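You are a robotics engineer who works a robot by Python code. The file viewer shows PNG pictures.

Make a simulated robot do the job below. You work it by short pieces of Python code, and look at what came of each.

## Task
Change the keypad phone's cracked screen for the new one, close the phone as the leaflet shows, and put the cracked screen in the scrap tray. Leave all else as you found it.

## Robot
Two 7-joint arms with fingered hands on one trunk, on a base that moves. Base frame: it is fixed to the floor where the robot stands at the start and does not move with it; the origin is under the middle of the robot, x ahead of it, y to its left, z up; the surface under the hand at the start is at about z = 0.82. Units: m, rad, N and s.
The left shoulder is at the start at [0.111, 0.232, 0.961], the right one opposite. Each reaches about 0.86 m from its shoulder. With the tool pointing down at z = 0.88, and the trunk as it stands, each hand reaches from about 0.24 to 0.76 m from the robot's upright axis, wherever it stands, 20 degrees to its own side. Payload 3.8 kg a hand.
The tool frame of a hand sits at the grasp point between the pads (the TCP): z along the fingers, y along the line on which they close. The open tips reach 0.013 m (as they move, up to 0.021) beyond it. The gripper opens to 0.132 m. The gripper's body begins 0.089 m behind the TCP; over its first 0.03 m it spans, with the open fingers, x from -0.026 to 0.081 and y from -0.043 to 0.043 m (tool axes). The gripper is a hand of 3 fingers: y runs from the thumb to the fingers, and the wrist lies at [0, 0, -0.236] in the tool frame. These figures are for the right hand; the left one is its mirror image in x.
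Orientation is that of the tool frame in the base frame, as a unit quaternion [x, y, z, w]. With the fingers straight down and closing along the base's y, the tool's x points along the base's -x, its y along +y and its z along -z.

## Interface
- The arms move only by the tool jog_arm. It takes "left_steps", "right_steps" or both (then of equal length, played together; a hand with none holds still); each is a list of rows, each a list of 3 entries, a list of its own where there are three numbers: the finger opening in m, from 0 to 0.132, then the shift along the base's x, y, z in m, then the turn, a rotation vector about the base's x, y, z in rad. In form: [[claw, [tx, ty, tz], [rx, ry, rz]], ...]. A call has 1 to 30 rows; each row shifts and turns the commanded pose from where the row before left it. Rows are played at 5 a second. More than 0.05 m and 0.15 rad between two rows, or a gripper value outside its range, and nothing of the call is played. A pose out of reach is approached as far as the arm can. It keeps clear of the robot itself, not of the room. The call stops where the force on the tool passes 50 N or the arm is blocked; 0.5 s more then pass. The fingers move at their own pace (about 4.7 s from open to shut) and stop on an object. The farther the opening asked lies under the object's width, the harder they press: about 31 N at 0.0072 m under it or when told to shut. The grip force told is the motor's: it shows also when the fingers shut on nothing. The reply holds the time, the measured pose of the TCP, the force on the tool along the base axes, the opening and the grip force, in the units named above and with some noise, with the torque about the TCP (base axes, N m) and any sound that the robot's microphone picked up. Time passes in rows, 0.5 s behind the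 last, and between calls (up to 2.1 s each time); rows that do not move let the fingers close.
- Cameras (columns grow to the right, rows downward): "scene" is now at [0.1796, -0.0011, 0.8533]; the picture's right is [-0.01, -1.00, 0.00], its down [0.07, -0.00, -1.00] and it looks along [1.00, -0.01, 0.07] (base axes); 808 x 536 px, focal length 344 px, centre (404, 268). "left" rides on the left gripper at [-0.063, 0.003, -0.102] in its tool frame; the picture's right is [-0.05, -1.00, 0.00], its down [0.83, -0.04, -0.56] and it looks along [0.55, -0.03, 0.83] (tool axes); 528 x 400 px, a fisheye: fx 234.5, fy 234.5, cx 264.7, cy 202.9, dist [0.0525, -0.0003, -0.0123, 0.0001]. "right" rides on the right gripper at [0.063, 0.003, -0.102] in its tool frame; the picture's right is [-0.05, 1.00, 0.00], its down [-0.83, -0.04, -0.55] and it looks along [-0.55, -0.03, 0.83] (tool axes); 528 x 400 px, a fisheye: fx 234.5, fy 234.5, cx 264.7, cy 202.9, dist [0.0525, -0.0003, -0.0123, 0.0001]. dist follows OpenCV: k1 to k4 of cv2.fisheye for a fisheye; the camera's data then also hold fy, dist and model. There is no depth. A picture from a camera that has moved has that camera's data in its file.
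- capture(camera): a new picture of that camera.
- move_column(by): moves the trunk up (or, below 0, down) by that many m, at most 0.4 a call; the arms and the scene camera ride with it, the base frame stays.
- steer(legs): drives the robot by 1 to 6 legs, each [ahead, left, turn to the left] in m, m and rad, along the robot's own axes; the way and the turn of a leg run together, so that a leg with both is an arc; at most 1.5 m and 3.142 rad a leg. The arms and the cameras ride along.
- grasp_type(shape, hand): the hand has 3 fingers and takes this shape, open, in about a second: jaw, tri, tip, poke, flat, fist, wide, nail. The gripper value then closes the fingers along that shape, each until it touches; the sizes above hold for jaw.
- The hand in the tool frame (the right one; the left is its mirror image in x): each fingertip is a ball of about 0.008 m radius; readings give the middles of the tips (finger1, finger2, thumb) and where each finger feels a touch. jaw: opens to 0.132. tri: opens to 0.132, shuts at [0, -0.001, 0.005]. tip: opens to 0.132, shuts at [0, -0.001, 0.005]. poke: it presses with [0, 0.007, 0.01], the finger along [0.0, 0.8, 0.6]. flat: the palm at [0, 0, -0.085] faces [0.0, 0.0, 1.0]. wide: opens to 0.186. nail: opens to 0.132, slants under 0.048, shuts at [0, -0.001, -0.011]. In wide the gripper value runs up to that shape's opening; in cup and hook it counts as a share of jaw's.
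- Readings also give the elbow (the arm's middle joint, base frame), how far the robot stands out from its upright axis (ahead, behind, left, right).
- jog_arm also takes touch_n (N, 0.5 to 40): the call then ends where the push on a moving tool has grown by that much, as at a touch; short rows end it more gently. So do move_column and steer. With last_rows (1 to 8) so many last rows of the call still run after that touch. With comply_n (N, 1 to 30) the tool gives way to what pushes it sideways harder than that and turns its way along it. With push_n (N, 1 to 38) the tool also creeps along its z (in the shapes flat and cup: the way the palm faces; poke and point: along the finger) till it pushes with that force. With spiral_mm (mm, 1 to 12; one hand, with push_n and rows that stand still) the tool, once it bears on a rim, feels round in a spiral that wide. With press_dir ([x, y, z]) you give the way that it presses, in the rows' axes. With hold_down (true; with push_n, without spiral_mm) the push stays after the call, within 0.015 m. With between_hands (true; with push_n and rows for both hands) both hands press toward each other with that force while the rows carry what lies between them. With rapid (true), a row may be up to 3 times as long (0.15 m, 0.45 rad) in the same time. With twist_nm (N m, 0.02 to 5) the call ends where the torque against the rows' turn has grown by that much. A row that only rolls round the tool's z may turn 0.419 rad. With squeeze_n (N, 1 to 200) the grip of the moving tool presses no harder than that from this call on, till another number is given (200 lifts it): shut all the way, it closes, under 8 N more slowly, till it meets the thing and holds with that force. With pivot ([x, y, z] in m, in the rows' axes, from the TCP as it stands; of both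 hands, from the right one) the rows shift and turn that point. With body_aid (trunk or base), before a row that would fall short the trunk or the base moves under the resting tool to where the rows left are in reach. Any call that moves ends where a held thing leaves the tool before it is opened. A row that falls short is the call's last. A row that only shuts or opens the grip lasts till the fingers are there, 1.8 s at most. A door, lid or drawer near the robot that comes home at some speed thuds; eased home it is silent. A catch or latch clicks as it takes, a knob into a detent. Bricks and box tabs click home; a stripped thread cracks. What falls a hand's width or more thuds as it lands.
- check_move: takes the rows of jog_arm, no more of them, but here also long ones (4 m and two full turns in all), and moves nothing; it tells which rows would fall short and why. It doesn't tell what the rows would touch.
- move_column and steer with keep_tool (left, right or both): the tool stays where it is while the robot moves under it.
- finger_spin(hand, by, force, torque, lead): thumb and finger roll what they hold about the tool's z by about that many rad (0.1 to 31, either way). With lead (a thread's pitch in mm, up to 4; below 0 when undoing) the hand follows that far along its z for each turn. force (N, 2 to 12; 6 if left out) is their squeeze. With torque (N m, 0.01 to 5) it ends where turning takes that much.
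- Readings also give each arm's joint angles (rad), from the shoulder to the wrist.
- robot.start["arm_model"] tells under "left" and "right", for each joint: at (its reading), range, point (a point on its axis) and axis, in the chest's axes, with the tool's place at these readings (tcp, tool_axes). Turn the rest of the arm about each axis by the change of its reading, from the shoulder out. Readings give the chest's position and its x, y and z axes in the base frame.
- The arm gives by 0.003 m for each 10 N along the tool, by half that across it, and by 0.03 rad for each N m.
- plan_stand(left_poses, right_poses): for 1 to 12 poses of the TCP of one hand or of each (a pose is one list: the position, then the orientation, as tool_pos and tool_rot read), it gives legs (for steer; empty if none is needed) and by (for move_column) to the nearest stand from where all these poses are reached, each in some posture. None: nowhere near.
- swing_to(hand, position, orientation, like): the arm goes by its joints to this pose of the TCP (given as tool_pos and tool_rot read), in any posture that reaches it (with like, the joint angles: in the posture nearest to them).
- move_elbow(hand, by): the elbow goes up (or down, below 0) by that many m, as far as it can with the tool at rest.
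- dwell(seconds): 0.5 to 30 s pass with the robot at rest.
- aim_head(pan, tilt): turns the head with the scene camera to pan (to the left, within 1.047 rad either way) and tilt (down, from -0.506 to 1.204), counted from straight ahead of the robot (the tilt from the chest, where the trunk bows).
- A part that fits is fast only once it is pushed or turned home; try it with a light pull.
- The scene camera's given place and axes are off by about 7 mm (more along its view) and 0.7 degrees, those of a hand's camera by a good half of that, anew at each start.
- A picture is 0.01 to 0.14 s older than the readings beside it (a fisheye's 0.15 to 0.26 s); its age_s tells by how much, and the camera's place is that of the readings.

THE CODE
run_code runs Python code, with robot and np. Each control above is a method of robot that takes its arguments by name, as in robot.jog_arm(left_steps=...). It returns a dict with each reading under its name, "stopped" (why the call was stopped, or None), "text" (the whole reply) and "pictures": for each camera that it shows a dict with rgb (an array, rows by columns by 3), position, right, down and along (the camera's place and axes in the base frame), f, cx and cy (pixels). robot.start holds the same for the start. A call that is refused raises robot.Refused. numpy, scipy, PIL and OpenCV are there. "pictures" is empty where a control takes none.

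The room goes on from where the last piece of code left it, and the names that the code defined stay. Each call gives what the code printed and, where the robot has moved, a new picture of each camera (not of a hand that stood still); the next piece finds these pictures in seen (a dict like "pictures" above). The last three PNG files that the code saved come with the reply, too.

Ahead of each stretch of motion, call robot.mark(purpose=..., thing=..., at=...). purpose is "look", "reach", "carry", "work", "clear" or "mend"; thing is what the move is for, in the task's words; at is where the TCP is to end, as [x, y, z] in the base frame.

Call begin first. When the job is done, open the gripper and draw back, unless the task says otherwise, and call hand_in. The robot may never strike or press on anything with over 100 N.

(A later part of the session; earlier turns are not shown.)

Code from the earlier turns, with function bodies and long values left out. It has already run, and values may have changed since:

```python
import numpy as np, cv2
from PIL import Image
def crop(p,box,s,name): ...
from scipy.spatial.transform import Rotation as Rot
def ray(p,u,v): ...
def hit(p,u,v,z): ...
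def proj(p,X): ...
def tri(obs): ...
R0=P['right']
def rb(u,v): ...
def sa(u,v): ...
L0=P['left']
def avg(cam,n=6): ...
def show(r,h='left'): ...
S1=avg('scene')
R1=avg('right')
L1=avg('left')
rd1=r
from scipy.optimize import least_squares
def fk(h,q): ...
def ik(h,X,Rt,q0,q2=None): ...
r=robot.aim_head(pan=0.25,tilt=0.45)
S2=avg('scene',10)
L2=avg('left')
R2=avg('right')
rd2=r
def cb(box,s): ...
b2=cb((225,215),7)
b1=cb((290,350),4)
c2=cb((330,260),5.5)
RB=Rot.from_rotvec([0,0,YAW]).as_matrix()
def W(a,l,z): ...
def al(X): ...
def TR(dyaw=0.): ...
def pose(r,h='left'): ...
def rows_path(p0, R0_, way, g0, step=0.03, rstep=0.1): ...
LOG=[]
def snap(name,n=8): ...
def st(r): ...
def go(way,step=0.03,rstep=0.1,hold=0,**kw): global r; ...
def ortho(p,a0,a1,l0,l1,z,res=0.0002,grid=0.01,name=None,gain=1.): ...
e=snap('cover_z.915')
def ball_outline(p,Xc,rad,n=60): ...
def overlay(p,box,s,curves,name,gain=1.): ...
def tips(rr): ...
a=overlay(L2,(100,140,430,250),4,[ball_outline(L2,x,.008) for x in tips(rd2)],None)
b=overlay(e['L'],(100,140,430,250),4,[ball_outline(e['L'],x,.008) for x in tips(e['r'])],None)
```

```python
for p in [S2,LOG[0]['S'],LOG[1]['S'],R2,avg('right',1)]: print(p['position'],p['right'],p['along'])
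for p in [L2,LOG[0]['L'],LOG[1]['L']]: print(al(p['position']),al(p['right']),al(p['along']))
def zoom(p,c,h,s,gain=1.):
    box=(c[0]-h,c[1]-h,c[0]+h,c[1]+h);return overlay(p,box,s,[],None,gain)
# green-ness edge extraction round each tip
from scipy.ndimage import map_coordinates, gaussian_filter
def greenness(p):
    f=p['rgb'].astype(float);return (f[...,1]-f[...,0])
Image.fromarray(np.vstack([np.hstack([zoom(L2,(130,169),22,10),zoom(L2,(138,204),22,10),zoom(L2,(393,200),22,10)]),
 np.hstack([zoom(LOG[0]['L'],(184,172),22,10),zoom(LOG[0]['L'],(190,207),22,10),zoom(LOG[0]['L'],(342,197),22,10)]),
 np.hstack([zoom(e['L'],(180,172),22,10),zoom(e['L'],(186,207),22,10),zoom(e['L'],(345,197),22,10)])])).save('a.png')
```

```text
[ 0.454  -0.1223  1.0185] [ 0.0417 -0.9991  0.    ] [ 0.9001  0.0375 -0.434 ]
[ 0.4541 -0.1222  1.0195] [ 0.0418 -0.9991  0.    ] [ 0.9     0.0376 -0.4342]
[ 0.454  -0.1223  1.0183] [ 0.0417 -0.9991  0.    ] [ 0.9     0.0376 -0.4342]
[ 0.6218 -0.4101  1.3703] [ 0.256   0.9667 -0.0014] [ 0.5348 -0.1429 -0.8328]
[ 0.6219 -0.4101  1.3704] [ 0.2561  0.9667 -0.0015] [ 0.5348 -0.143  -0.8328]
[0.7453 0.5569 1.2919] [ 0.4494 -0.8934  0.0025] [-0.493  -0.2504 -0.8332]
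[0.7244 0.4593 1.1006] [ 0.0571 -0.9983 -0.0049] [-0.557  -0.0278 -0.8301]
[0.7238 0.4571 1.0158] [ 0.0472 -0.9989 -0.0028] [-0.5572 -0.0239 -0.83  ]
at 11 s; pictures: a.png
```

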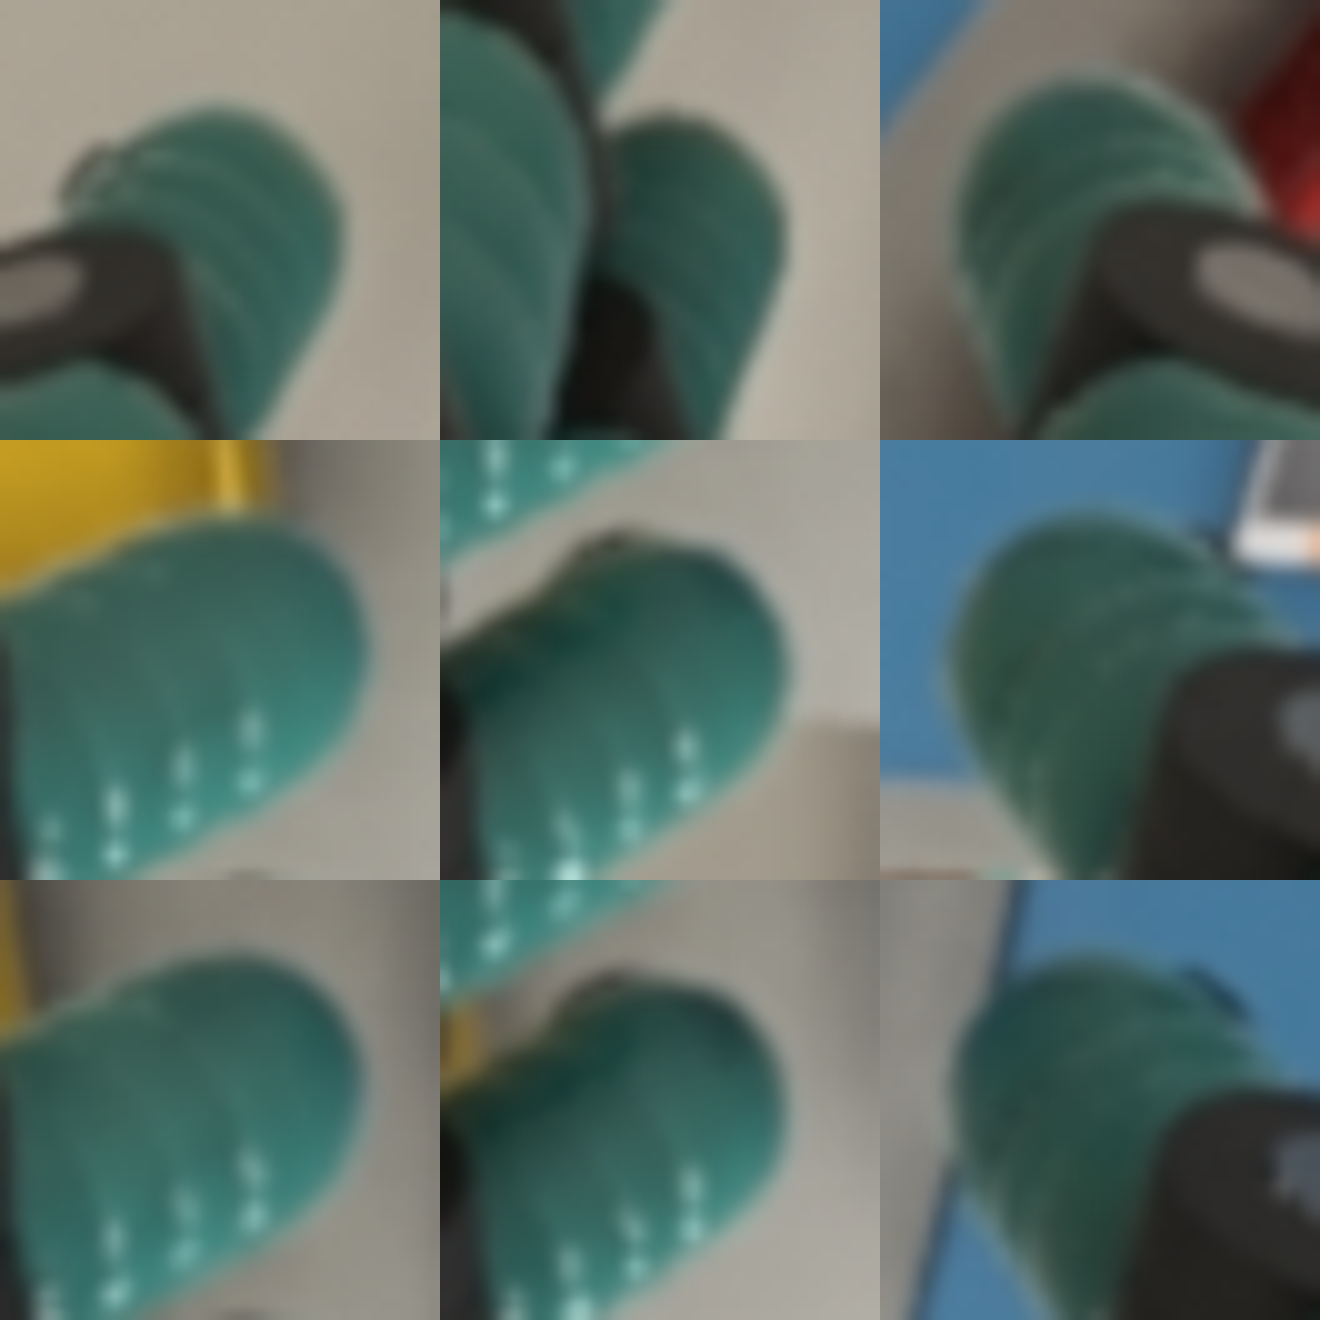

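```python
def camR(p):
    M=np.stack([p['right'],p['down'],p['along']],1);U,_,Vt=np.linalg.svd(M);return U@Vt
MT=[]
def addmt(rr,p):
    t,Rm=pose(rr);MT.append(((p['position']-t)@Rm,Rm.T@camR(p)))
for rr,p in [(robot.start,L0),(rd1,L1)]+[(x['r'],x['L']) for x in LOG]: addmt(rr,p)
for rr,p in [(robot.start,R0),(rd1,R1)]:
    t,Rm=pose(rr,'right');print((p['position']-t)@Rm,(Rm.T@camR(p)).T)
mt=np.array([-0.0628,0.0031,-0.1015]);mR=Rot.from_matrix([m[1] for m in MT]).mean().as_matrix();print(mR.T)
def tool_of(p):
    Rm=camR(p)@mR.T;return p['position']-Rm@mt,Rm
def corr(p,x):
    Rc=camR(p);q=dict(p);q['position']=p['position']+Rc@x[:3];Rn=Rc@Rot.from_rotvec(x[3:6]).as_matrix()
    q['right'],q['down'],q['along']=Rn.T;return q
def radial(p,c,r0,angs,w=4):
    f=gaussian_filter(p['rgb'].astype(float),(0.5,0.5,0));out=[]
    for a in np.radians(angs):
        rr=np.arange(r0-w,r0+w,0.05);u=c[0]+rr*np.cos(a);v=c[1]-rr*np.sin(a)
        s=np.stack([map_coordinates(f[...,k],[v,u],order=3) for k in range(3)],1)
        g=np.linalg.norm(np.gradient(s,axis=0),axis=1);i=g.argmax();out.append((u[i],v[i]))
    return np.array(out)
LA,LB=LOG[0]['L'],LOG[1]['L'];SA,SB=LOG[0]['S'],LOG[1]['S']
def zc(c,u,v): return (c[0]-22+u/10-.5,c[1]-22+v/10-.5)
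# (picture, cam, hand picture, tip in tool, radius idx, edge points)
TIP=[(L2,0,L2,[-.012,.074,.005],0,radial(L2,zc((130,169),215,230),12.5,range(-20,111,10))),
(L2,0,L2,[.012,.074,.005],0,radial(L2,zc((138,204),230,235),11.5,range(-20,81,10))),
(L2,0,L2,[0,-.075,.004],1,radial(L2,zc((393,200),215,215),14,range(70,191,10))),
(LA,0,LA,[-.012,.043,.005],0,radial(LA,zc((184,172),230,210),13.8,range(-50,81,10))),
(LA,0,LA,[.012,.043,.005],0,radial(LA,zc((190,207),225,225),12.5,range(-40,71,10))),
(LA,0,LA,[0,-.045,.004],1,radial(LA,zc((342,197),220,220),14.8,range(70,201,10))),
(LB,0,LB,[-.012,.044,.005],0,radial(LB,zc((180,172),225,210),13.8,range(-50,101,10))),
(LB,0,LB,[.012,.044,.005],0,radial(LB,zc((186,207),220,225),12.5,range(-40,71,10))),
(LB,0,LB,[0,-.045,.004],1,radial(LB,zc((345,197),220,220),14.8,range(70,201,10)))]
sb=cb((240,140),7)
TIP+=[(SB,1,LB,[.012,.044,.005],0,radial(SB,sb(283,482),6.5,range(-70,11,10),2)),(SB,1,LB,[-.012,.044,.005],0,radial(SB,sb(408,448),6.2,range(-70,11,10),2)),(SB,1,LB,[0,-.045,.004],1,radial(SB,sb(726,568),8.7,[0,10,170,180,190,200,210,220,230,240,250],2))]
a2=cb((175,50),5.5);aA=cb((130,20),4);aB=cb((130,0),4);a0=cb((0,0),2.5)
FE={'green':[(L2,0,a2(596,453)),(LA,0,aA(494,467)),(LB,0,aB(462,696)),(S2,1,b2(555,215)),(S1,1,b1(433,107))],
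'red':[(L2,0,a2(661,484)),(LA,0,aA(590,473)),(LB,0,aB(602,702)),(S2,1,b2(660,257)),(S1,1,b1(483,118))],
'spot':[(L2,0,a2(705,366)),(LA,0,aA(577,299)),(LB,0,aB(581,446)),(S2,1,b2(838,206))],
'sFL':[(L2,0,a2(640,180)),(LA,0,aA(417,123)),(LB,0,aB(343,182))],
'sFR':[(L2,0,a2(830,291)),(LA,0,aA(706,140)),(LB,0,aB(769,203)),(S2,1,b2(1162,336))],
'matNL':[(L2,0,a2(630,749)),(LA,0,aA(718,753)),(LB,0,aB(756,994)),(L0,0,a0(1152,211)),(S1,1,b1(430,396)),(S2,1,(255.5,374.5))],
'matNR':[(L2,0,a2(972,908)),(LA,0,aA(1154,772)),(L0,0,a0(1243,424)),(S1,1,b1(1038,629))],
'matFL':[(L2,0,a2(976,197)),(S2,1,c2(590,14)),(S1,1,b1(747,161))],
'matFR':[(L2,0,a2(1318,455)),(S2,1,(594,312)),(S1,1,b1(1189,259))],
'nNL':[(L2,0,a2(802,733)),(LA,0,aA(901,668)),(S2,1,c2(93,608)),(S1,1,b1(650,376))],
'nNR':[(L2,0,a2(877,767)),(LA,0,aA(998,675)),(LB,0,aB(1105,897)),(S2,1,c2(298,738)),(S1,1,b1(759,413))],
'nFR':[(L2,0,a2(937,683)),(LA,0,aA(1036,552)),(LB,0,aB(1161,755)),(S2,1,c2(504,546)),(S1,1,b1(813,349))],
'nFL':[(L2,0,a2(863,643)),(LA,0,aA(933,544)),(LB,0,aB(1040,747)),(S2,1,c2(310,443)),(S1,1,b1(712,320))]}
def BA(verbose=True):
    names=list(FE);X0=np.array([tri([(p,*uv) for p,c,uv in FE[n]])[0] for n in names])
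    def f(x,v=False):
        m=[x[:6],x[6:12]];rad=x[12:14];Xs=x[14:14+3*len(names)].reshape(-1,3);dt=x[14+3*len(names):].reshape(-1,3);res=[m[0][:3]/.003,m[0][3:]/.006,m[1][:3]/.007,m[1][3:]/.012,(dt/[.0002,.0005,.0004]).ravel()]
        for n,X in zip(names,Xs):
            es=[proj(corr(p,m[c]),X)-uv for p,c,uv in FE[n]];res+=[q/.4 for q in es]
            if v: print(n,al(X),np.round(es,1).tolist())
        for (p,c,hp,tt,ri,E),d in zip(TIP,dt):
            q=corr(p,m[c]);t,Rm=tool_of(hp);Xc=t+Rm@(np.array(tt)+d)-q['position']
            if id(E) not in RC: RC[id(E)]=np.array([ray(p,*uv) for uv in E])@camR(p)
            D=RC[id(E)]@camR(q).T
            ee=(np.linalg.norm(np.cross(D,Xc),axis=1)-rad[ri])/np.linalg.norm(Xc)*p['f'];res.append(ee/.4)
            if v: print('tip',d*1000,np.abs(ee).max().round(2))
        return np.concatenate(res)
    s=least_squares(f,np.r_[np.zeros(12),.007,.008,X0.ravel(),np.zeros(3*len(TIP))],x_scale=1e-3,loss='soft_l1');f(s.x,verbose)
    sd=np.sqrt(np.diag(np.linalg.inv(s.jac.T@s.jac)))
    print(s.x[:14]*1000,'\n',sd[:14]*1000);return s.x[:6],s.x[6:12]
RC={}
mL,mS=BA()
print('cam shift in tool',mR@mL[:3])
```

```text
[ 0.0625  0.0027 -0.1014] [[-0.053   0.9986 -0.0007]
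 [-0.8308 -0.0445 -0.5549]
 [-0.5541 -0.0288  0.8319]]
[ 0.0629  0.0006 -0.1028] [[-0.0536  0.9986 -0.0014]
 [-0.8319 -0.0455 -0.5531]
 [-0.5524 -0.0285  0.8331]]
[[-0.052  -0.9986 -0.0006]
 [ 0.8307 -0.043  -0.5551]
 [ 0.5543 -0.0294  0.8318]]
green [0.6524 0.4673 0.8723] [[0.9, 0.4], [-0.3, -0.1], [-0.4, 0.2], [0.4, 0.5], [0.9, -0.1]]
red [0.6524 0.4429 0.8722] [[0.5, 0.6], [-0.2, -0.4], [0.0, 0.0], [-0.2, 0.1], [0.0, -0.1]]
spot [0.6948 0.449  0.8654] [[0.5, 0.1], [-0.3, -0.1], [-0.1, 0.2], [0.6, 0.1]]
sFL [0.7377 0.4931 0.8292] [[0.1, 0.1], [-0.5, -0.4], [0.2, 0.2]]
sFR [0.7371 0.4162 0.8355] [[0.4, -0.3], [0.0, -0.2], [-0.0, 0.2], [-0.1, 0.0]]
matNL [0.5351 0.3844 0.8233] [[0.2, 0.3], [-0.2, -0.9], [0.6, -0.6], [-0.2, 0.6], [0.0, 0.1], [-0.5, -0.5]]
matNR [0.5344 0.1956 0.8244] [[0.0, 0.2], [-1.9, -0.6], [-0.3, 0.4], [0.2, -0.2]]
matFL [0.7936 0.3845 0.8245] [[-0.1, -0.0], [0.0, 0.0], [0.1, -0.1]]
matFR [0.7926 0.1952 0.825 ] [[-0.1, -0.0], [0.2, -0.1], [-0.4, 0.1]]
nNL [0.5777 0.3258 0.8299] [[0.3, 0.1], [0.0, -0.3], [-0.2, 0.1], [0.0, -0.1]]
nNR [0.5777 0.2875 0.8301] [[-0.1, 0.5], [-0.2, -0.3], [-0.0, 0.0], [-0.0, 0.1], [0.2, -0.3]]
nFR [0.6247 0.2883 0.8294] [[0.0, -0.4], [-0.9, 0.2], [0.2, 0.2], [0.4, -0.2], [-0.2, 0.7]]
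nFL [0.6246 0.3263 0.8295] [[0.3, -0.2], [-0.1, -0.5], [1.0, 0.2], [-0.1, 0.0], [-0.7, 0.2]]
tip [ 0.1284  0.39   -0.5012] 0.3
tip [-0.1805  0.688   0.2268] 0.33
tip [ 0.0759 -0.2813 -0.2711] 0.27
tip [ 0.2929 -1.3924 -0.2219] 0.4
tip [-0.1058 -1.1433  0.5702] 0.2
tip [0.0159 2.1494 0.132 ] 0.4
tip [ 0.1425  0.0142 -0.2013] 0.39
tip [-0.1277  0.1805  0.2982] 0.28
tip [-0.0104  0.5283  0.2016] 2.15
tip [-0.1152 -0.7059  0.0278] 0.33
tip [-0.0016  0.0498 -0.1121] 0.14
tip [0.0897 0.4299 0.0308] 1.78
[-0.0516 -1.8889 -1.4701 -4.4594  3.0574  7.5766  2.7585 -1.2607  5.296  -9.7754 -3.2295 -2.9503  7.1808  7.978 ] 
 [0.3885 0.2166 0.4864 1.2644 1.39   1.7035 0.8101 0.8421 0.9933 1.7183 1.9296 1.8426 0.1207 0.1551]
cam shift in tool [-0.0024  0.0002 -0.0002]
at 11 s; pictures: none, as the robot has not moved
```

```python
def snap(name,n=8):
    Lr=avg('left',n);Sr=avg('scene',n);t,Rm=tool_of(Lr)
    e=dict(name=name,r={k:v for k,v in r.items() if k!='pictures'},Lr=Lr,Sr=Sr,L=corr(Lr,mL),S=corr(Sr,mS),t=t,R=Rm);LOG.append(e)
    print(name,'tool',al(t),np.degrees(al(Rot.from_matrix(Rm@TR().T).as_rotvec())).round(2));return e
e=snap('cover_z.915b')
print(e['Lr']['position']-LB['position'],np.abs(e['Lr']['rgb'].astype(float)-LB['rgb']).mean(),np.abs(e['Lr']['rgb'].astype(float)-LB['rgb']).max())
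ortho(e['L'],.5905,.735,.415,.495,.8705,res=.00015,name='a.png')
def rect(a0,a1,l0,l1,z,n=40,yaw=0):
    c=np.array([[a0,l0],[a1,l0],[a1,l1],[a0,l1],[a0,l0]]);m=c[:4].mean(0)
    c=(c-m)@Rot.from_rotvec([0,0,yaw]).as_matrix()[:2,:2].T+m
    P_=np.vstack([np.linspace(c[i],c[i+1],n) for i in range(4)]);return np.c_[P_,np.full(len(P_),z)]@RB.T
overlay(e['S'],(250,220,390,300),10,[proj(e['S'],rect(.607,.724,.4300,.4805,z)) for z in (.8705,.8605,.8505)],'b.png',1.5)
```

```text
cover_z.915b tool [0.6607 0.4546 0.9145] [ 0.19  0.19 -0.28]
[0. 0. 0.] 1.456066919191919 5.0
at 11 s; pictures: a.png, b.png
```

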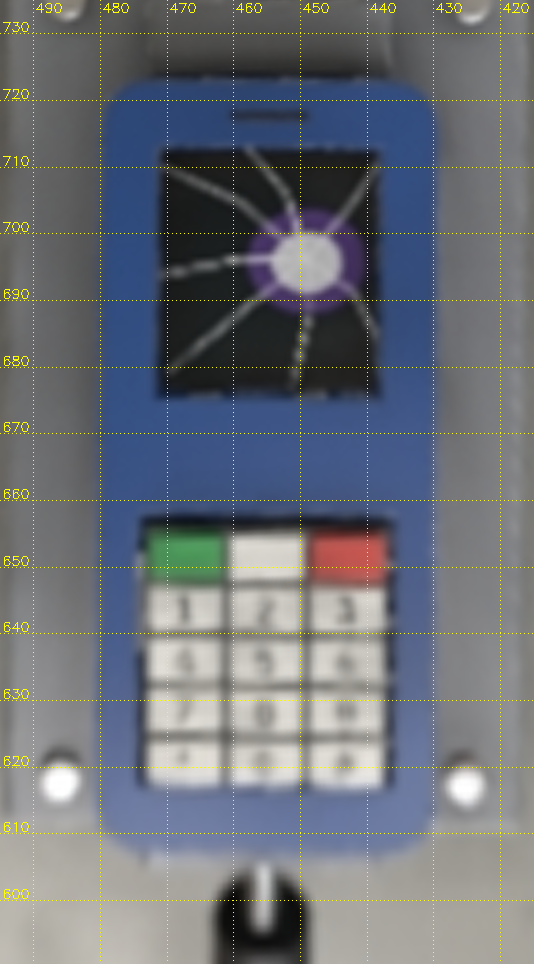

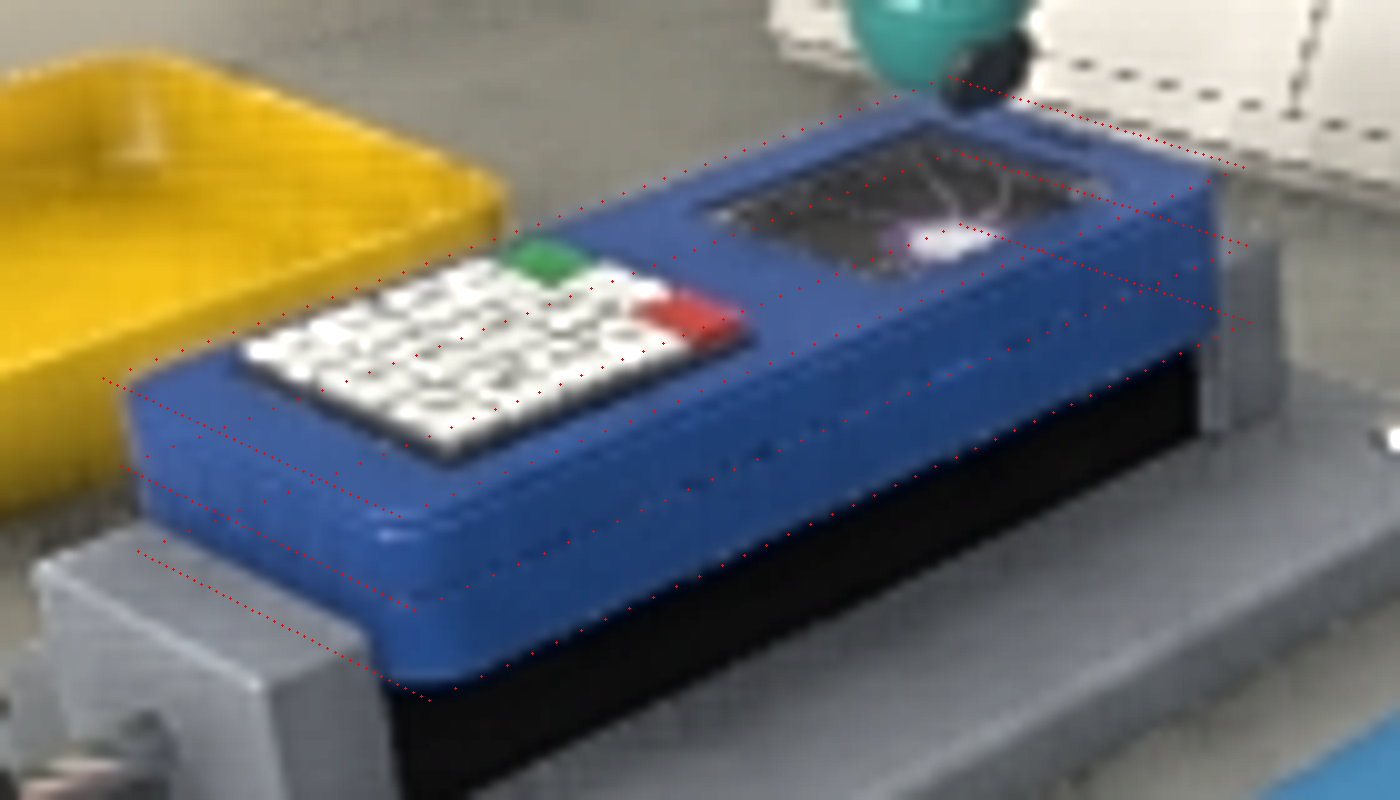

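```python
def cur():
    return tool_of(robot.capture(camera='left')['pictures']['left'])
def go(way,step=0.03,rstep=0.1,hold=0,**kw):
    global r
    p0,Rc=cur()
    rows=rows_path(p0,Rc,way,None,step,rstep)
    rows+=[[rows[-1][0],[0,0,0],[0,0,0]]]*hold
    return jog(rows,**kw)
def jog(rows,**kw):
    global r
    r=robot.jog_arm(left_steps=rows,**kw);st(r)
    p=robot.capture(camera='left')['pictures']['left'];addmt(r,p);t,Rm=tool_of(p)
    print('    exact',al(t),np.degrees(al(Rot.from_matrix(Rm@TR().T).as_rotvec())).round(2));return r
def row(g,da=0,dl=0,dz=0,rv=(0,0,0)): return [float(g),W(da,dl,dz).tolist(),W(*rv).tolist()]
PY=np.radians(-0.4)
go([(W(.6648,.4552,.872),TR(PY),0.062)],step=0.011,hold=1)
e=snap('cover_pre')
crop(e['L'],(130,40,410,300),4,'a.png');overlay(e['S'],(250,190,390,300),9,[],'b.png',1.4)
```

```text
t 12.2 stop: None | pos [0.663  0.4552 0.8723] rot deg [-0.18 -0.18 -0.4 ] F [ 0.2 -0.2 -0.2] T [ 0.   -0.02  0.  ] gap 0.0615 gf 0.0 elbow [0.397 0.572 1.174]
    left_fingertips: [[-0.0113, 0.0395, 0.0052], [0.0115, 0.0394, 0.0056], [0.0007, -0.0403, 0.0046]]
    left joints allow a turn about the tool's z of: [1.92, -4.014]
    exact [0.6636 0.4545 0.872 ] [-0.11 -0.33 -0.28]
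cover_pre tool [0.6636 0.4545 0.872 ] [-0.11 -0.33 -0.28]
at 12 s; pictures: scene, left, a.png, b.png
```

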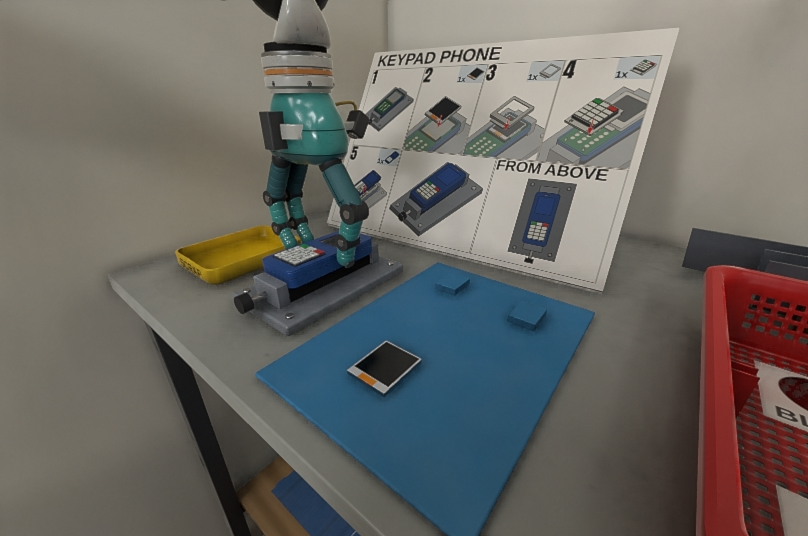

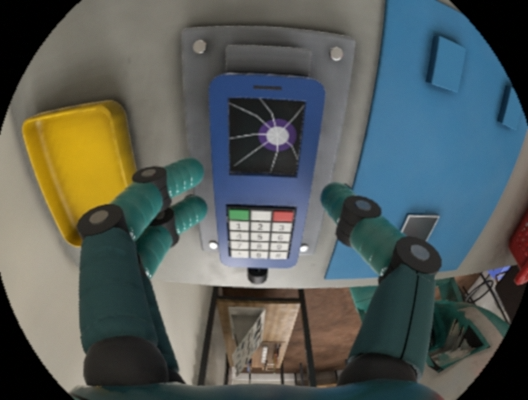

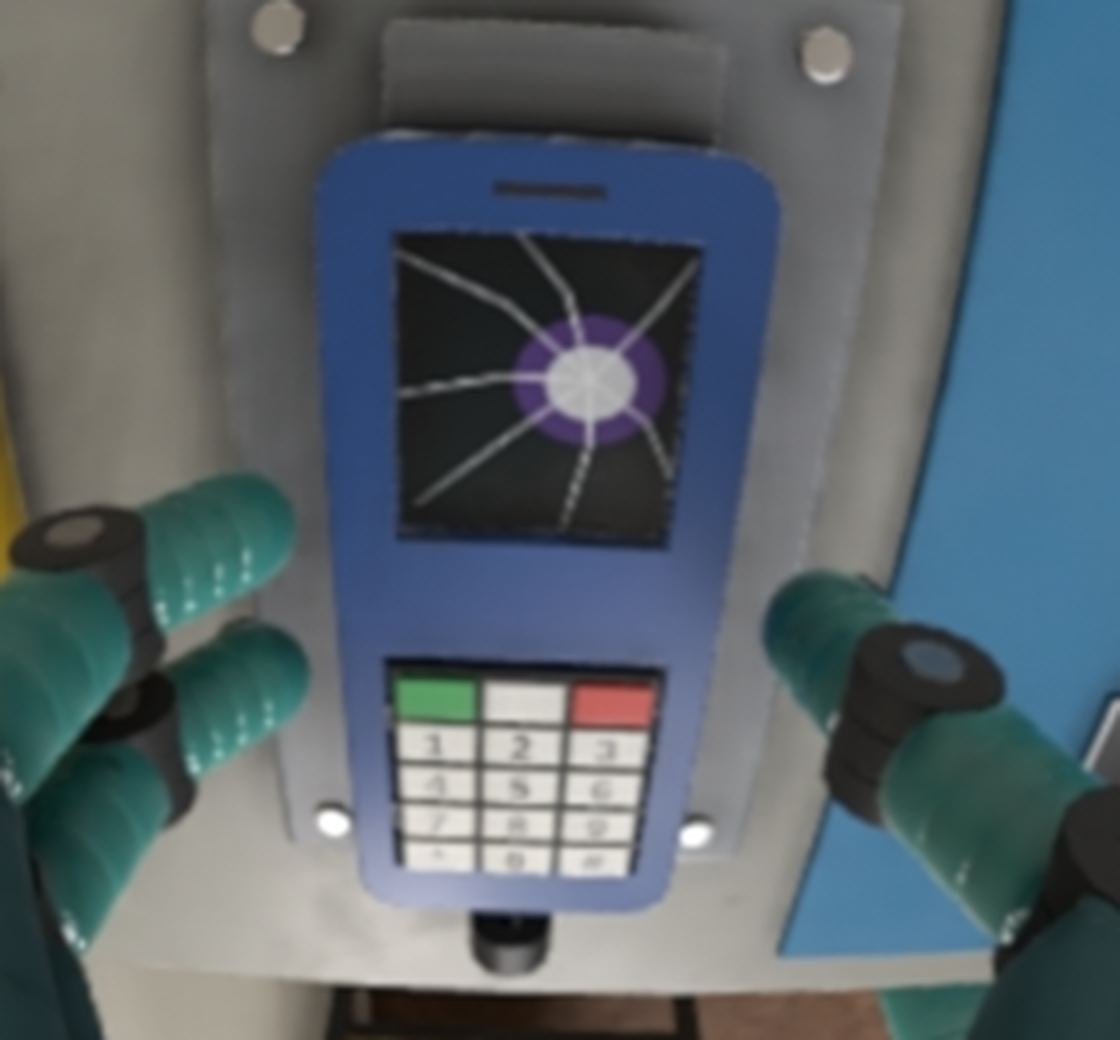

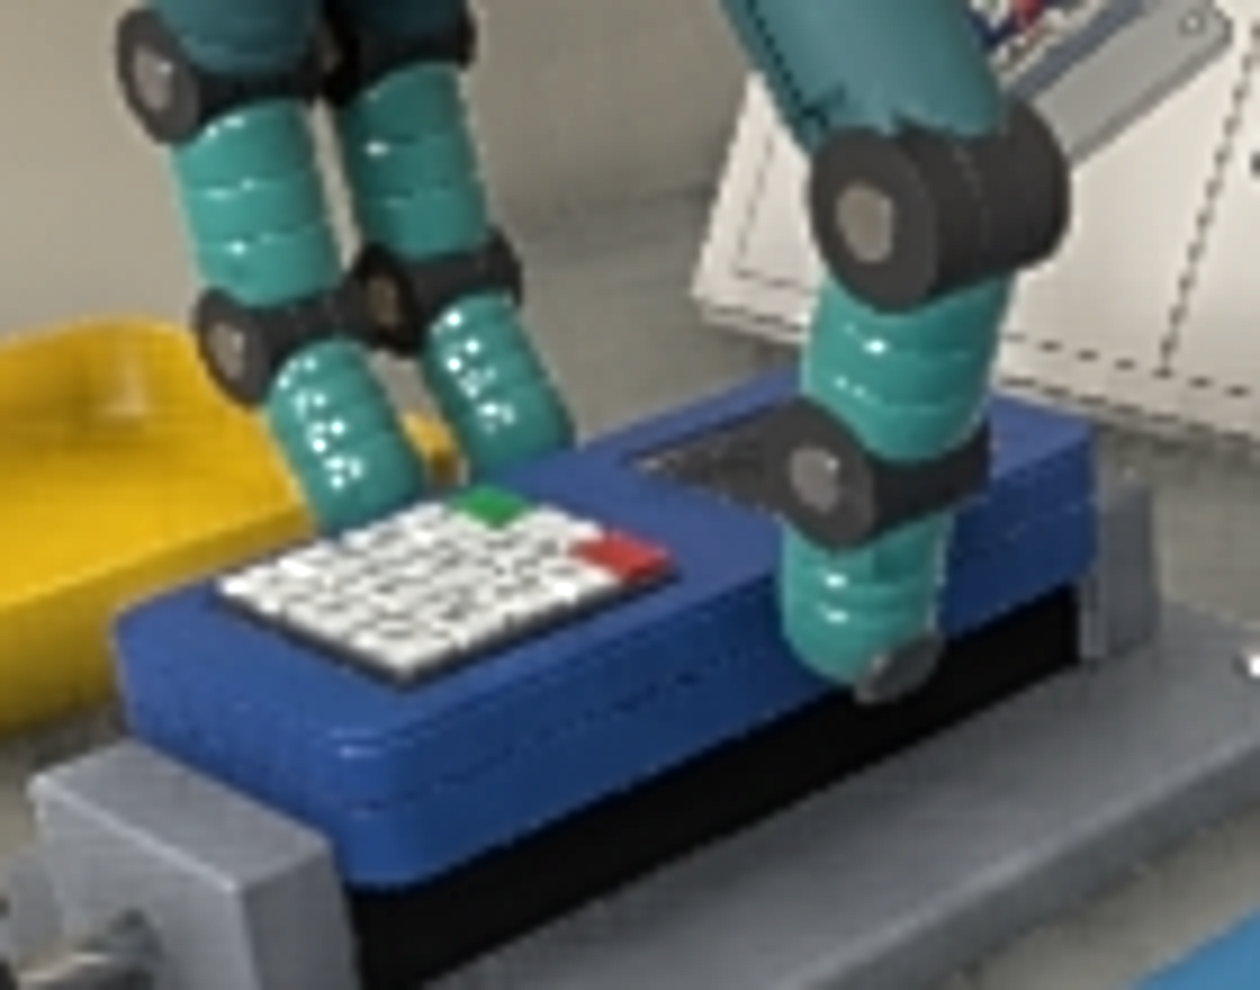

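```python
E_closed=e
ortho(e['L'],.5905,.735,.415,.495,.870,res=.00015,name='c.png')
jog([row(0.0,.001,.0008,-.001)]+[row(0.0)]*2,squeeze_n=20)
e=snap('cover_grip')
crop(e['L'],(130,40,410,300),4,'a.png');overlay(e['S'],(250,190,390,300),9,[],'b.png',1.4)
```

```text
t 13.3 stop: None | pos [0.6647 0.4556 0.8721] rot deg [-0.15 -0.29 -0.29] F [-0.2 -1.1  0.4] T [-0.01  0.01 -0.01] gap 0.0472 gf 20.3 elbow [0.396 0.573 1.171]
    left_mean force: [0.05, 0.16, 0.32]
    left_fingertips: [[-0.0115, 0.0293, 0.0054], [0.0122, 0.0306, 0.0049], [-0.0005, -0.034, 0.0045]]
    left_touch: [[-0.0106, 0.0247, 0.0049], [0.0118, 0.0235, 0.0044], [0.0004, -0.0278, 0.0052]]
    left joints allow a turn about the tool's z of: [1.92, -4.014]
    exact [0.6655 0.4573 0.8722] [-0.21 -0.28 -0.18]
cover_grip tool [0.6655 0.4573 0.8722] [-0.21 -0.28 -0.18]
at 13 s; pictures: scene, left, c.png, a.png, b.png
```

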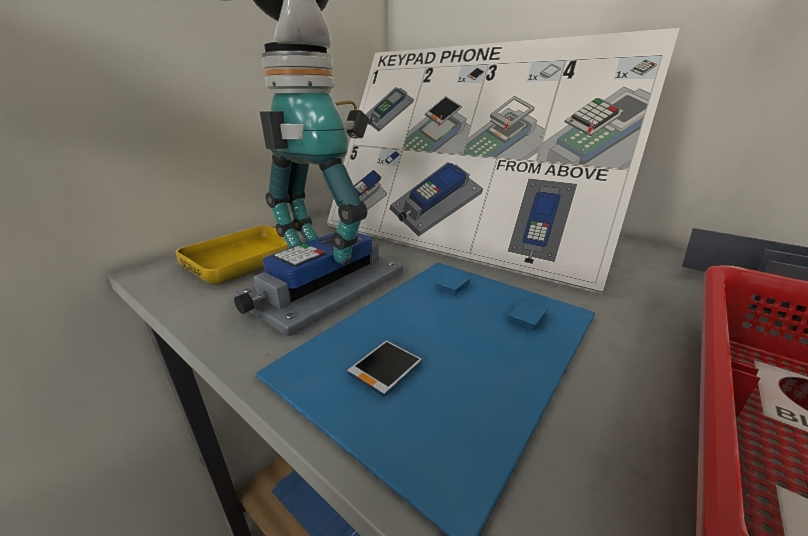

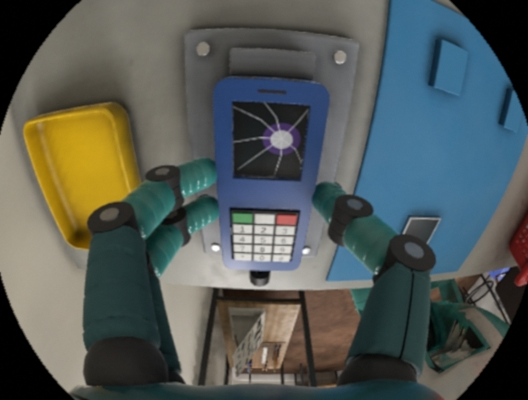

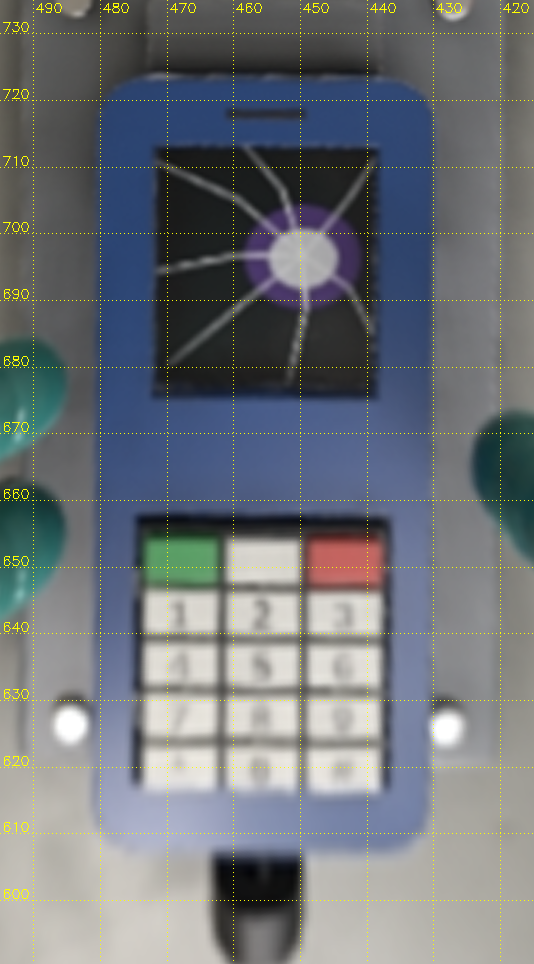

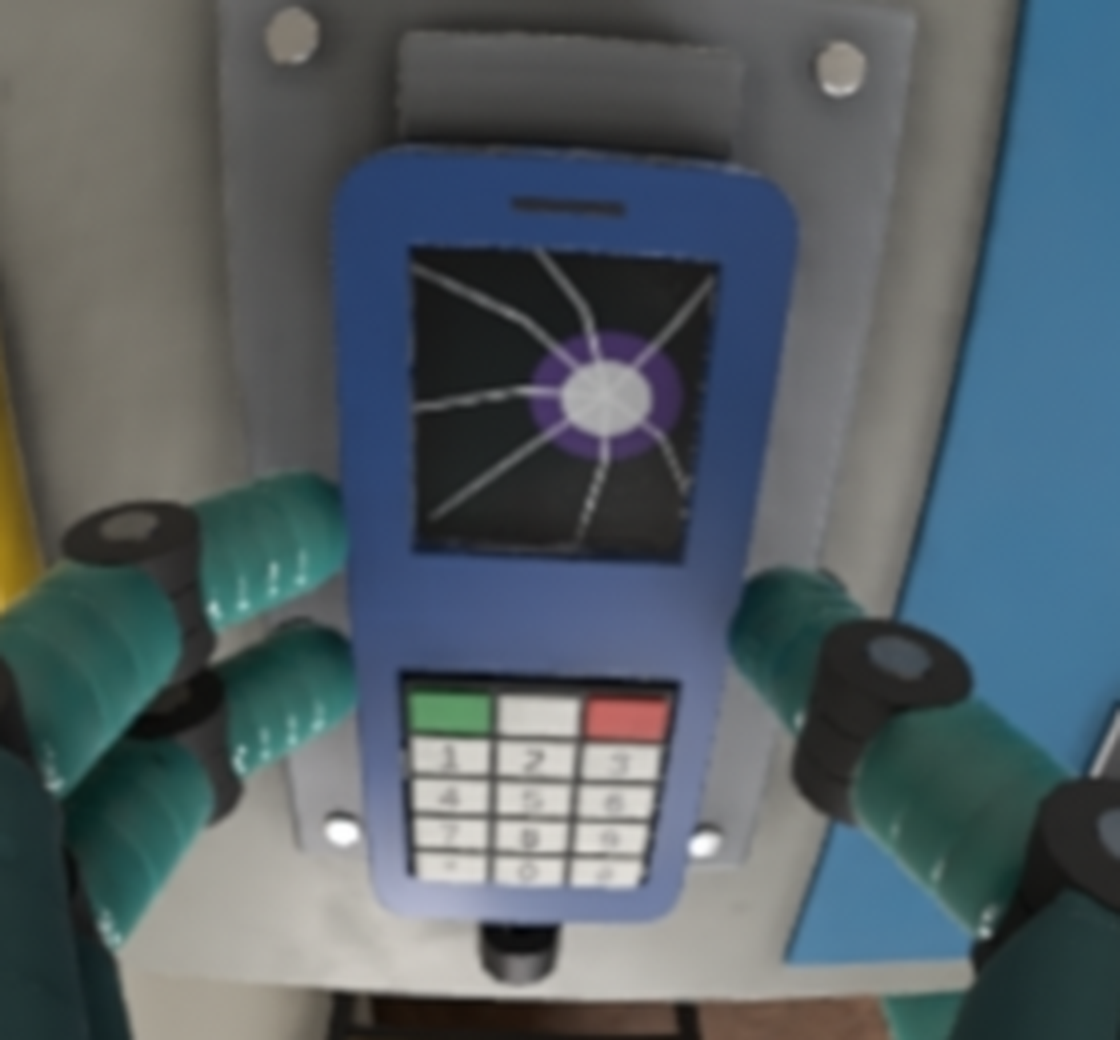

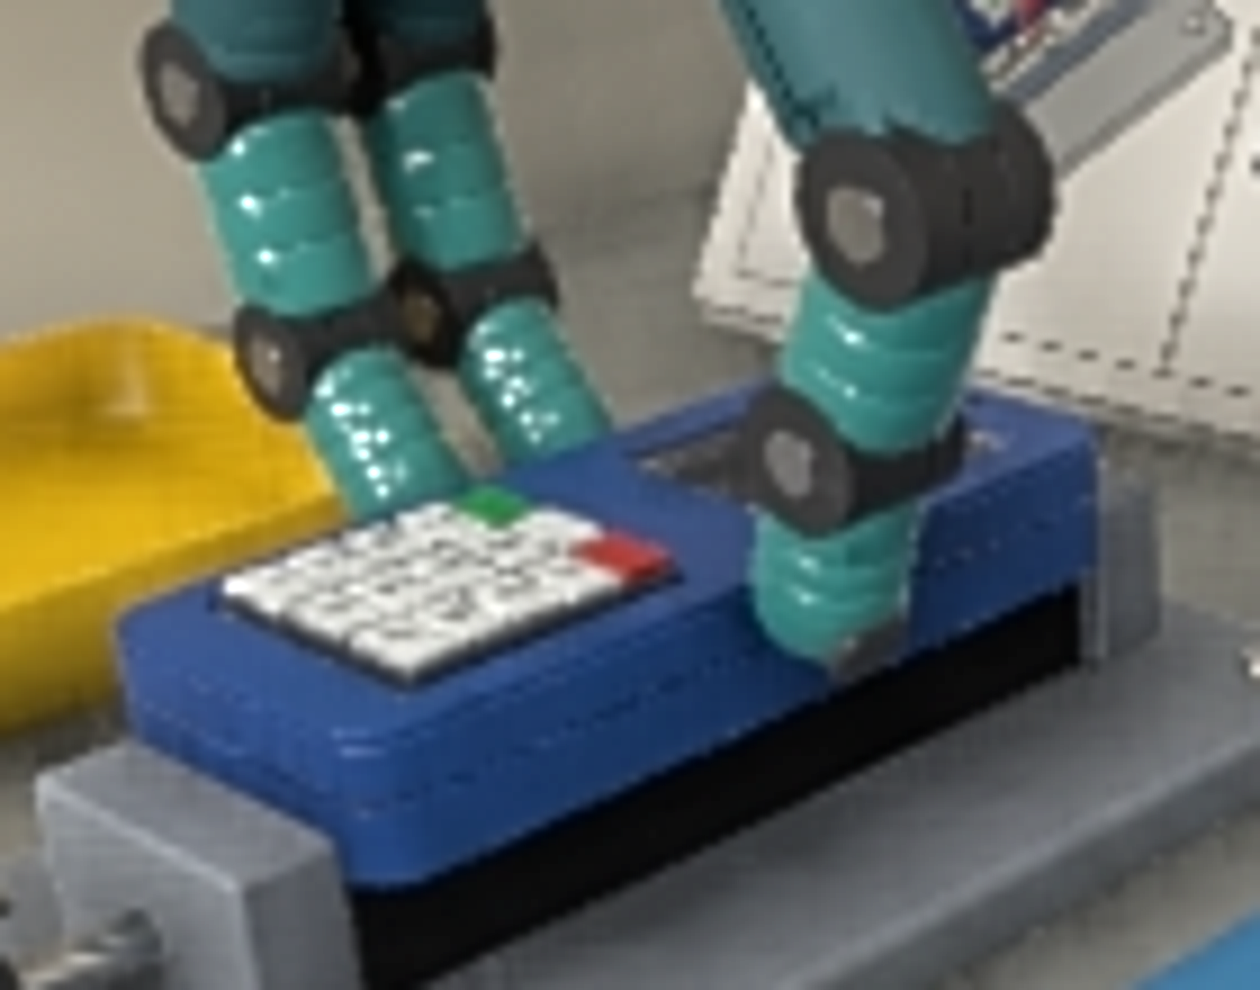

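```python
E_cgrip=e
robot.mark(purpose='work',thing='front cover: pull it off the phone',at=W(.665,.456,.885).tolist())
jog([row(0.0,dz=.002)]*7,touch_n=28)
e=snap('cover_pull')
crop(e['L'],(130,40,410,300),4,'a.png');overlay(e['S'],(250,190,390,300),9,[],'b.png',1.4)
```

```text
t 15.3 stop: stopped in row 7 (left hand): the held thing left the tool; the commanded pose is now the measured one | pos [0.6678 0.455  0.886 ] rot deg [-0.15 -0.29 -0.29] F [-0.2  0.4 -0.1] T [ 0.01 -0.01  0.01] gap 0.0174 gf 0.0 elbow [0.395 0.576 1.181]
    left_fingertips: [[-0.012, 0.0122, 0.0029], [0.013, 0.0128, 0.0041], [-0.0002, -0.0113, 0.0012]]
    left joints allow a turn about the tool's z of: [1.92, -4.014]
    heard: pop
    stopped in row 7 (left hand): the held thing left the tool; the commanded pose is now the measured one
    exact [0.6675 0.4562 0.8856] [-0.26 -0.35 -0.29]
cover_pull tool [0.6675 0.456  0.8855] [-0.25 -0.37 -0.29]
at 16 s; pictures: scene, left, a.png, b.png
```

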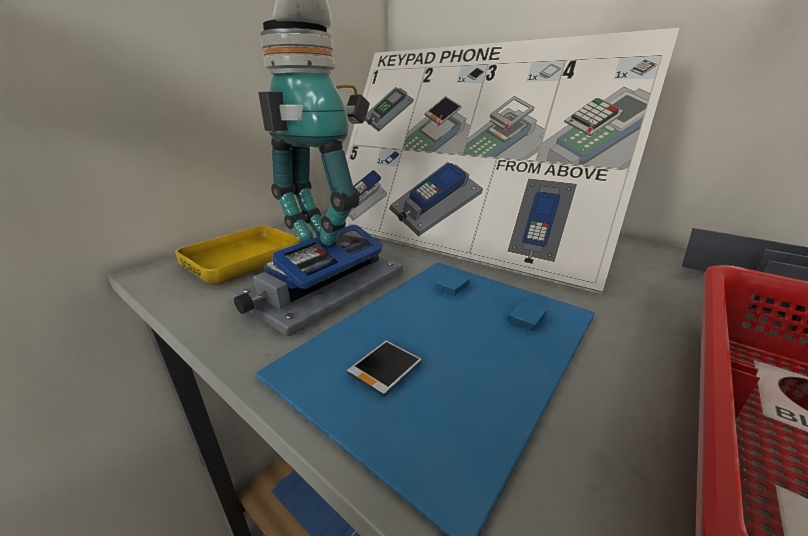

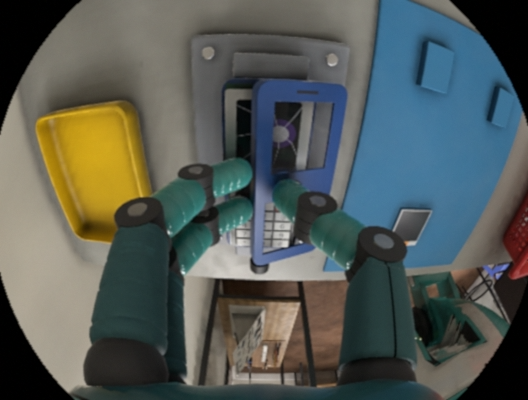

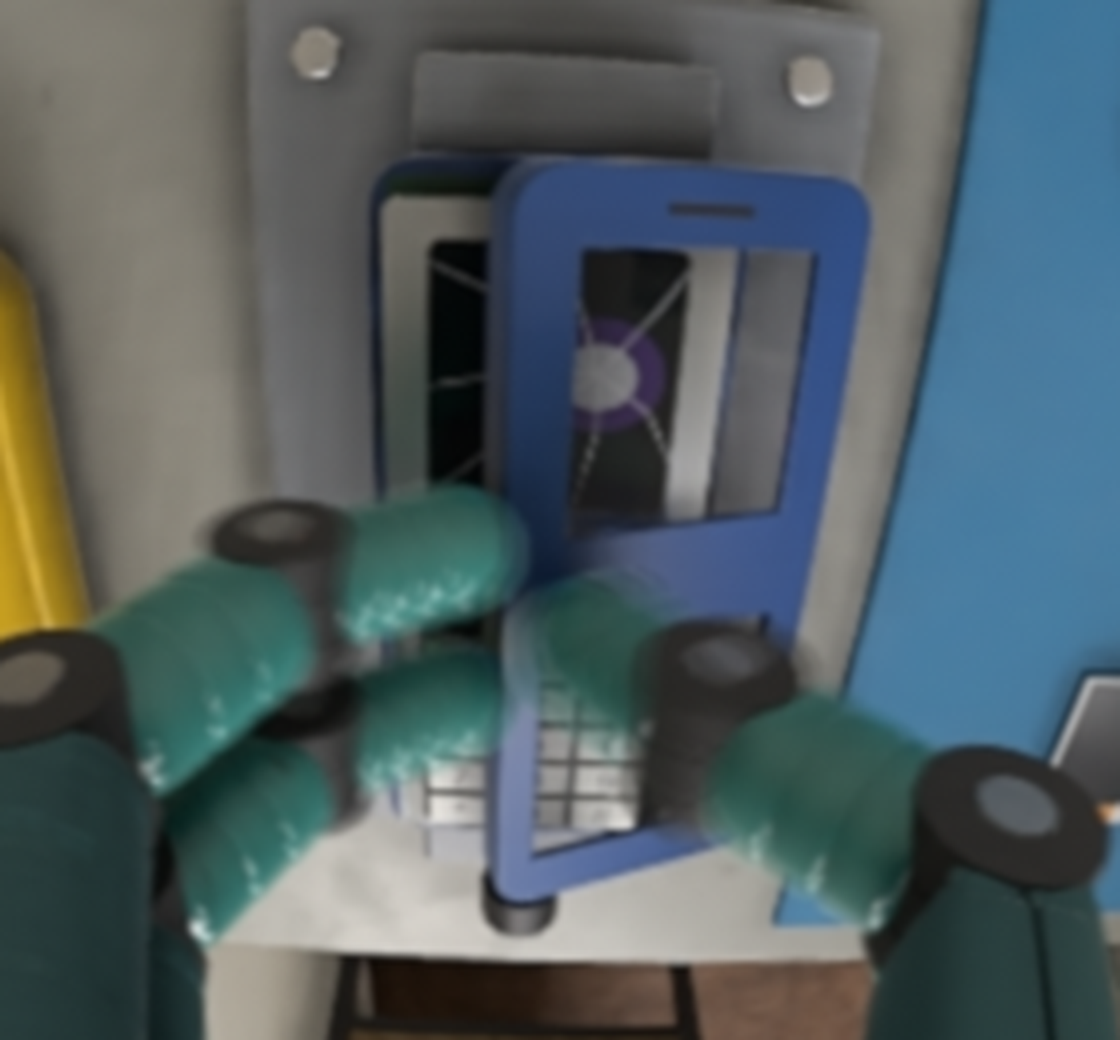

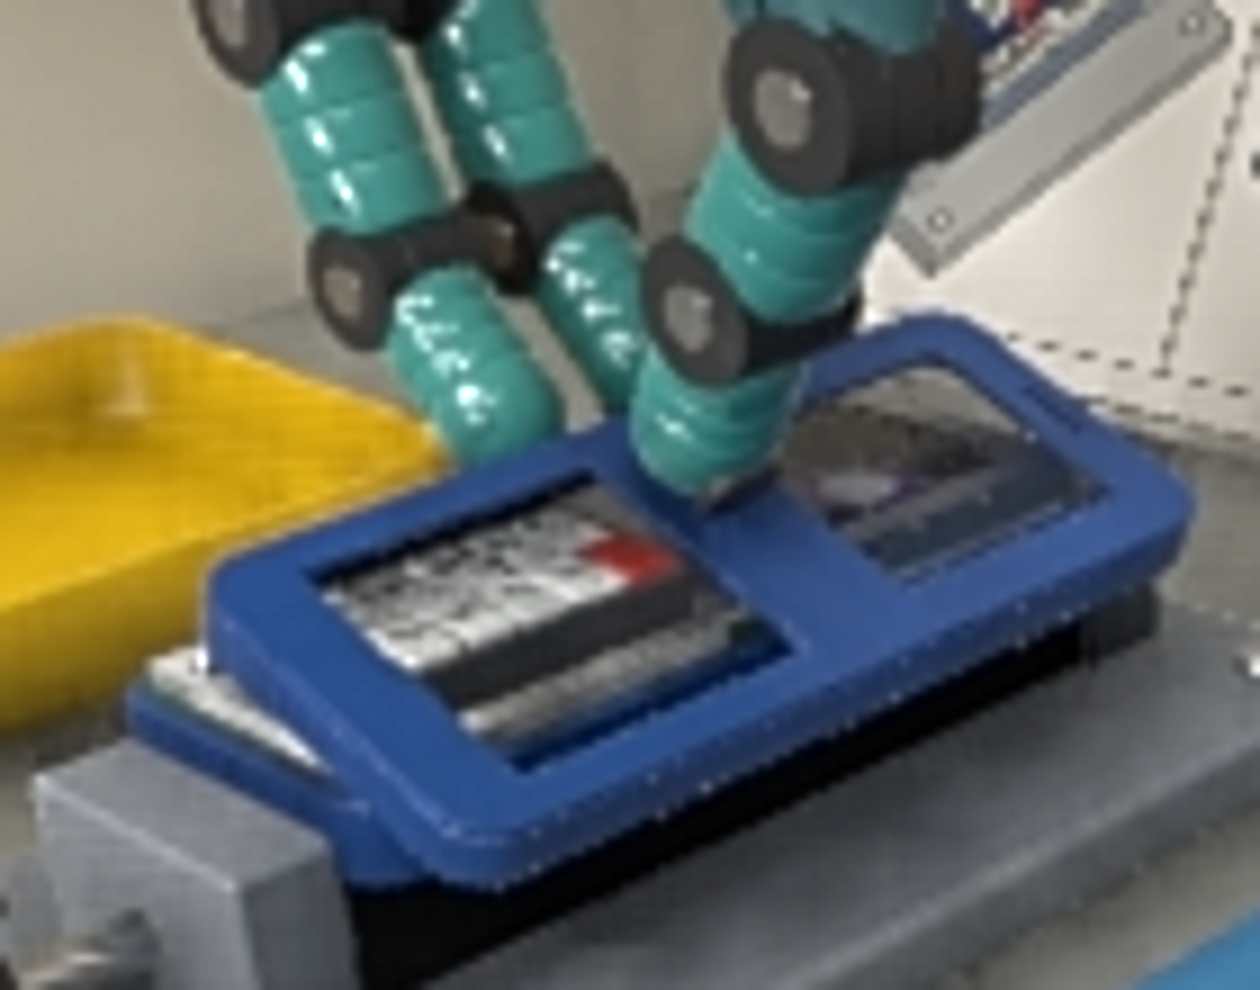

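```python
e=snap('cover_slip')
crop(e['L'],(130,40,410,300),4,'a.png');overlay(e['S'],(250,190,400,320),8,[],'b.png',1.4)
print(np.abs(robot.capture(camera='left')['pictures']['left']['rgb'].astype(float)-e['L']['rgb']).max())
crop(avg('right'),(380,50,490,160),8,'c.png')
```

```text
cover_slip tool [0.6676 0.456  0.886 ] [-0.27 -0.36 -0.3 ]
11.0
at 16 s; pictures: a.png, b.png, c.png
```

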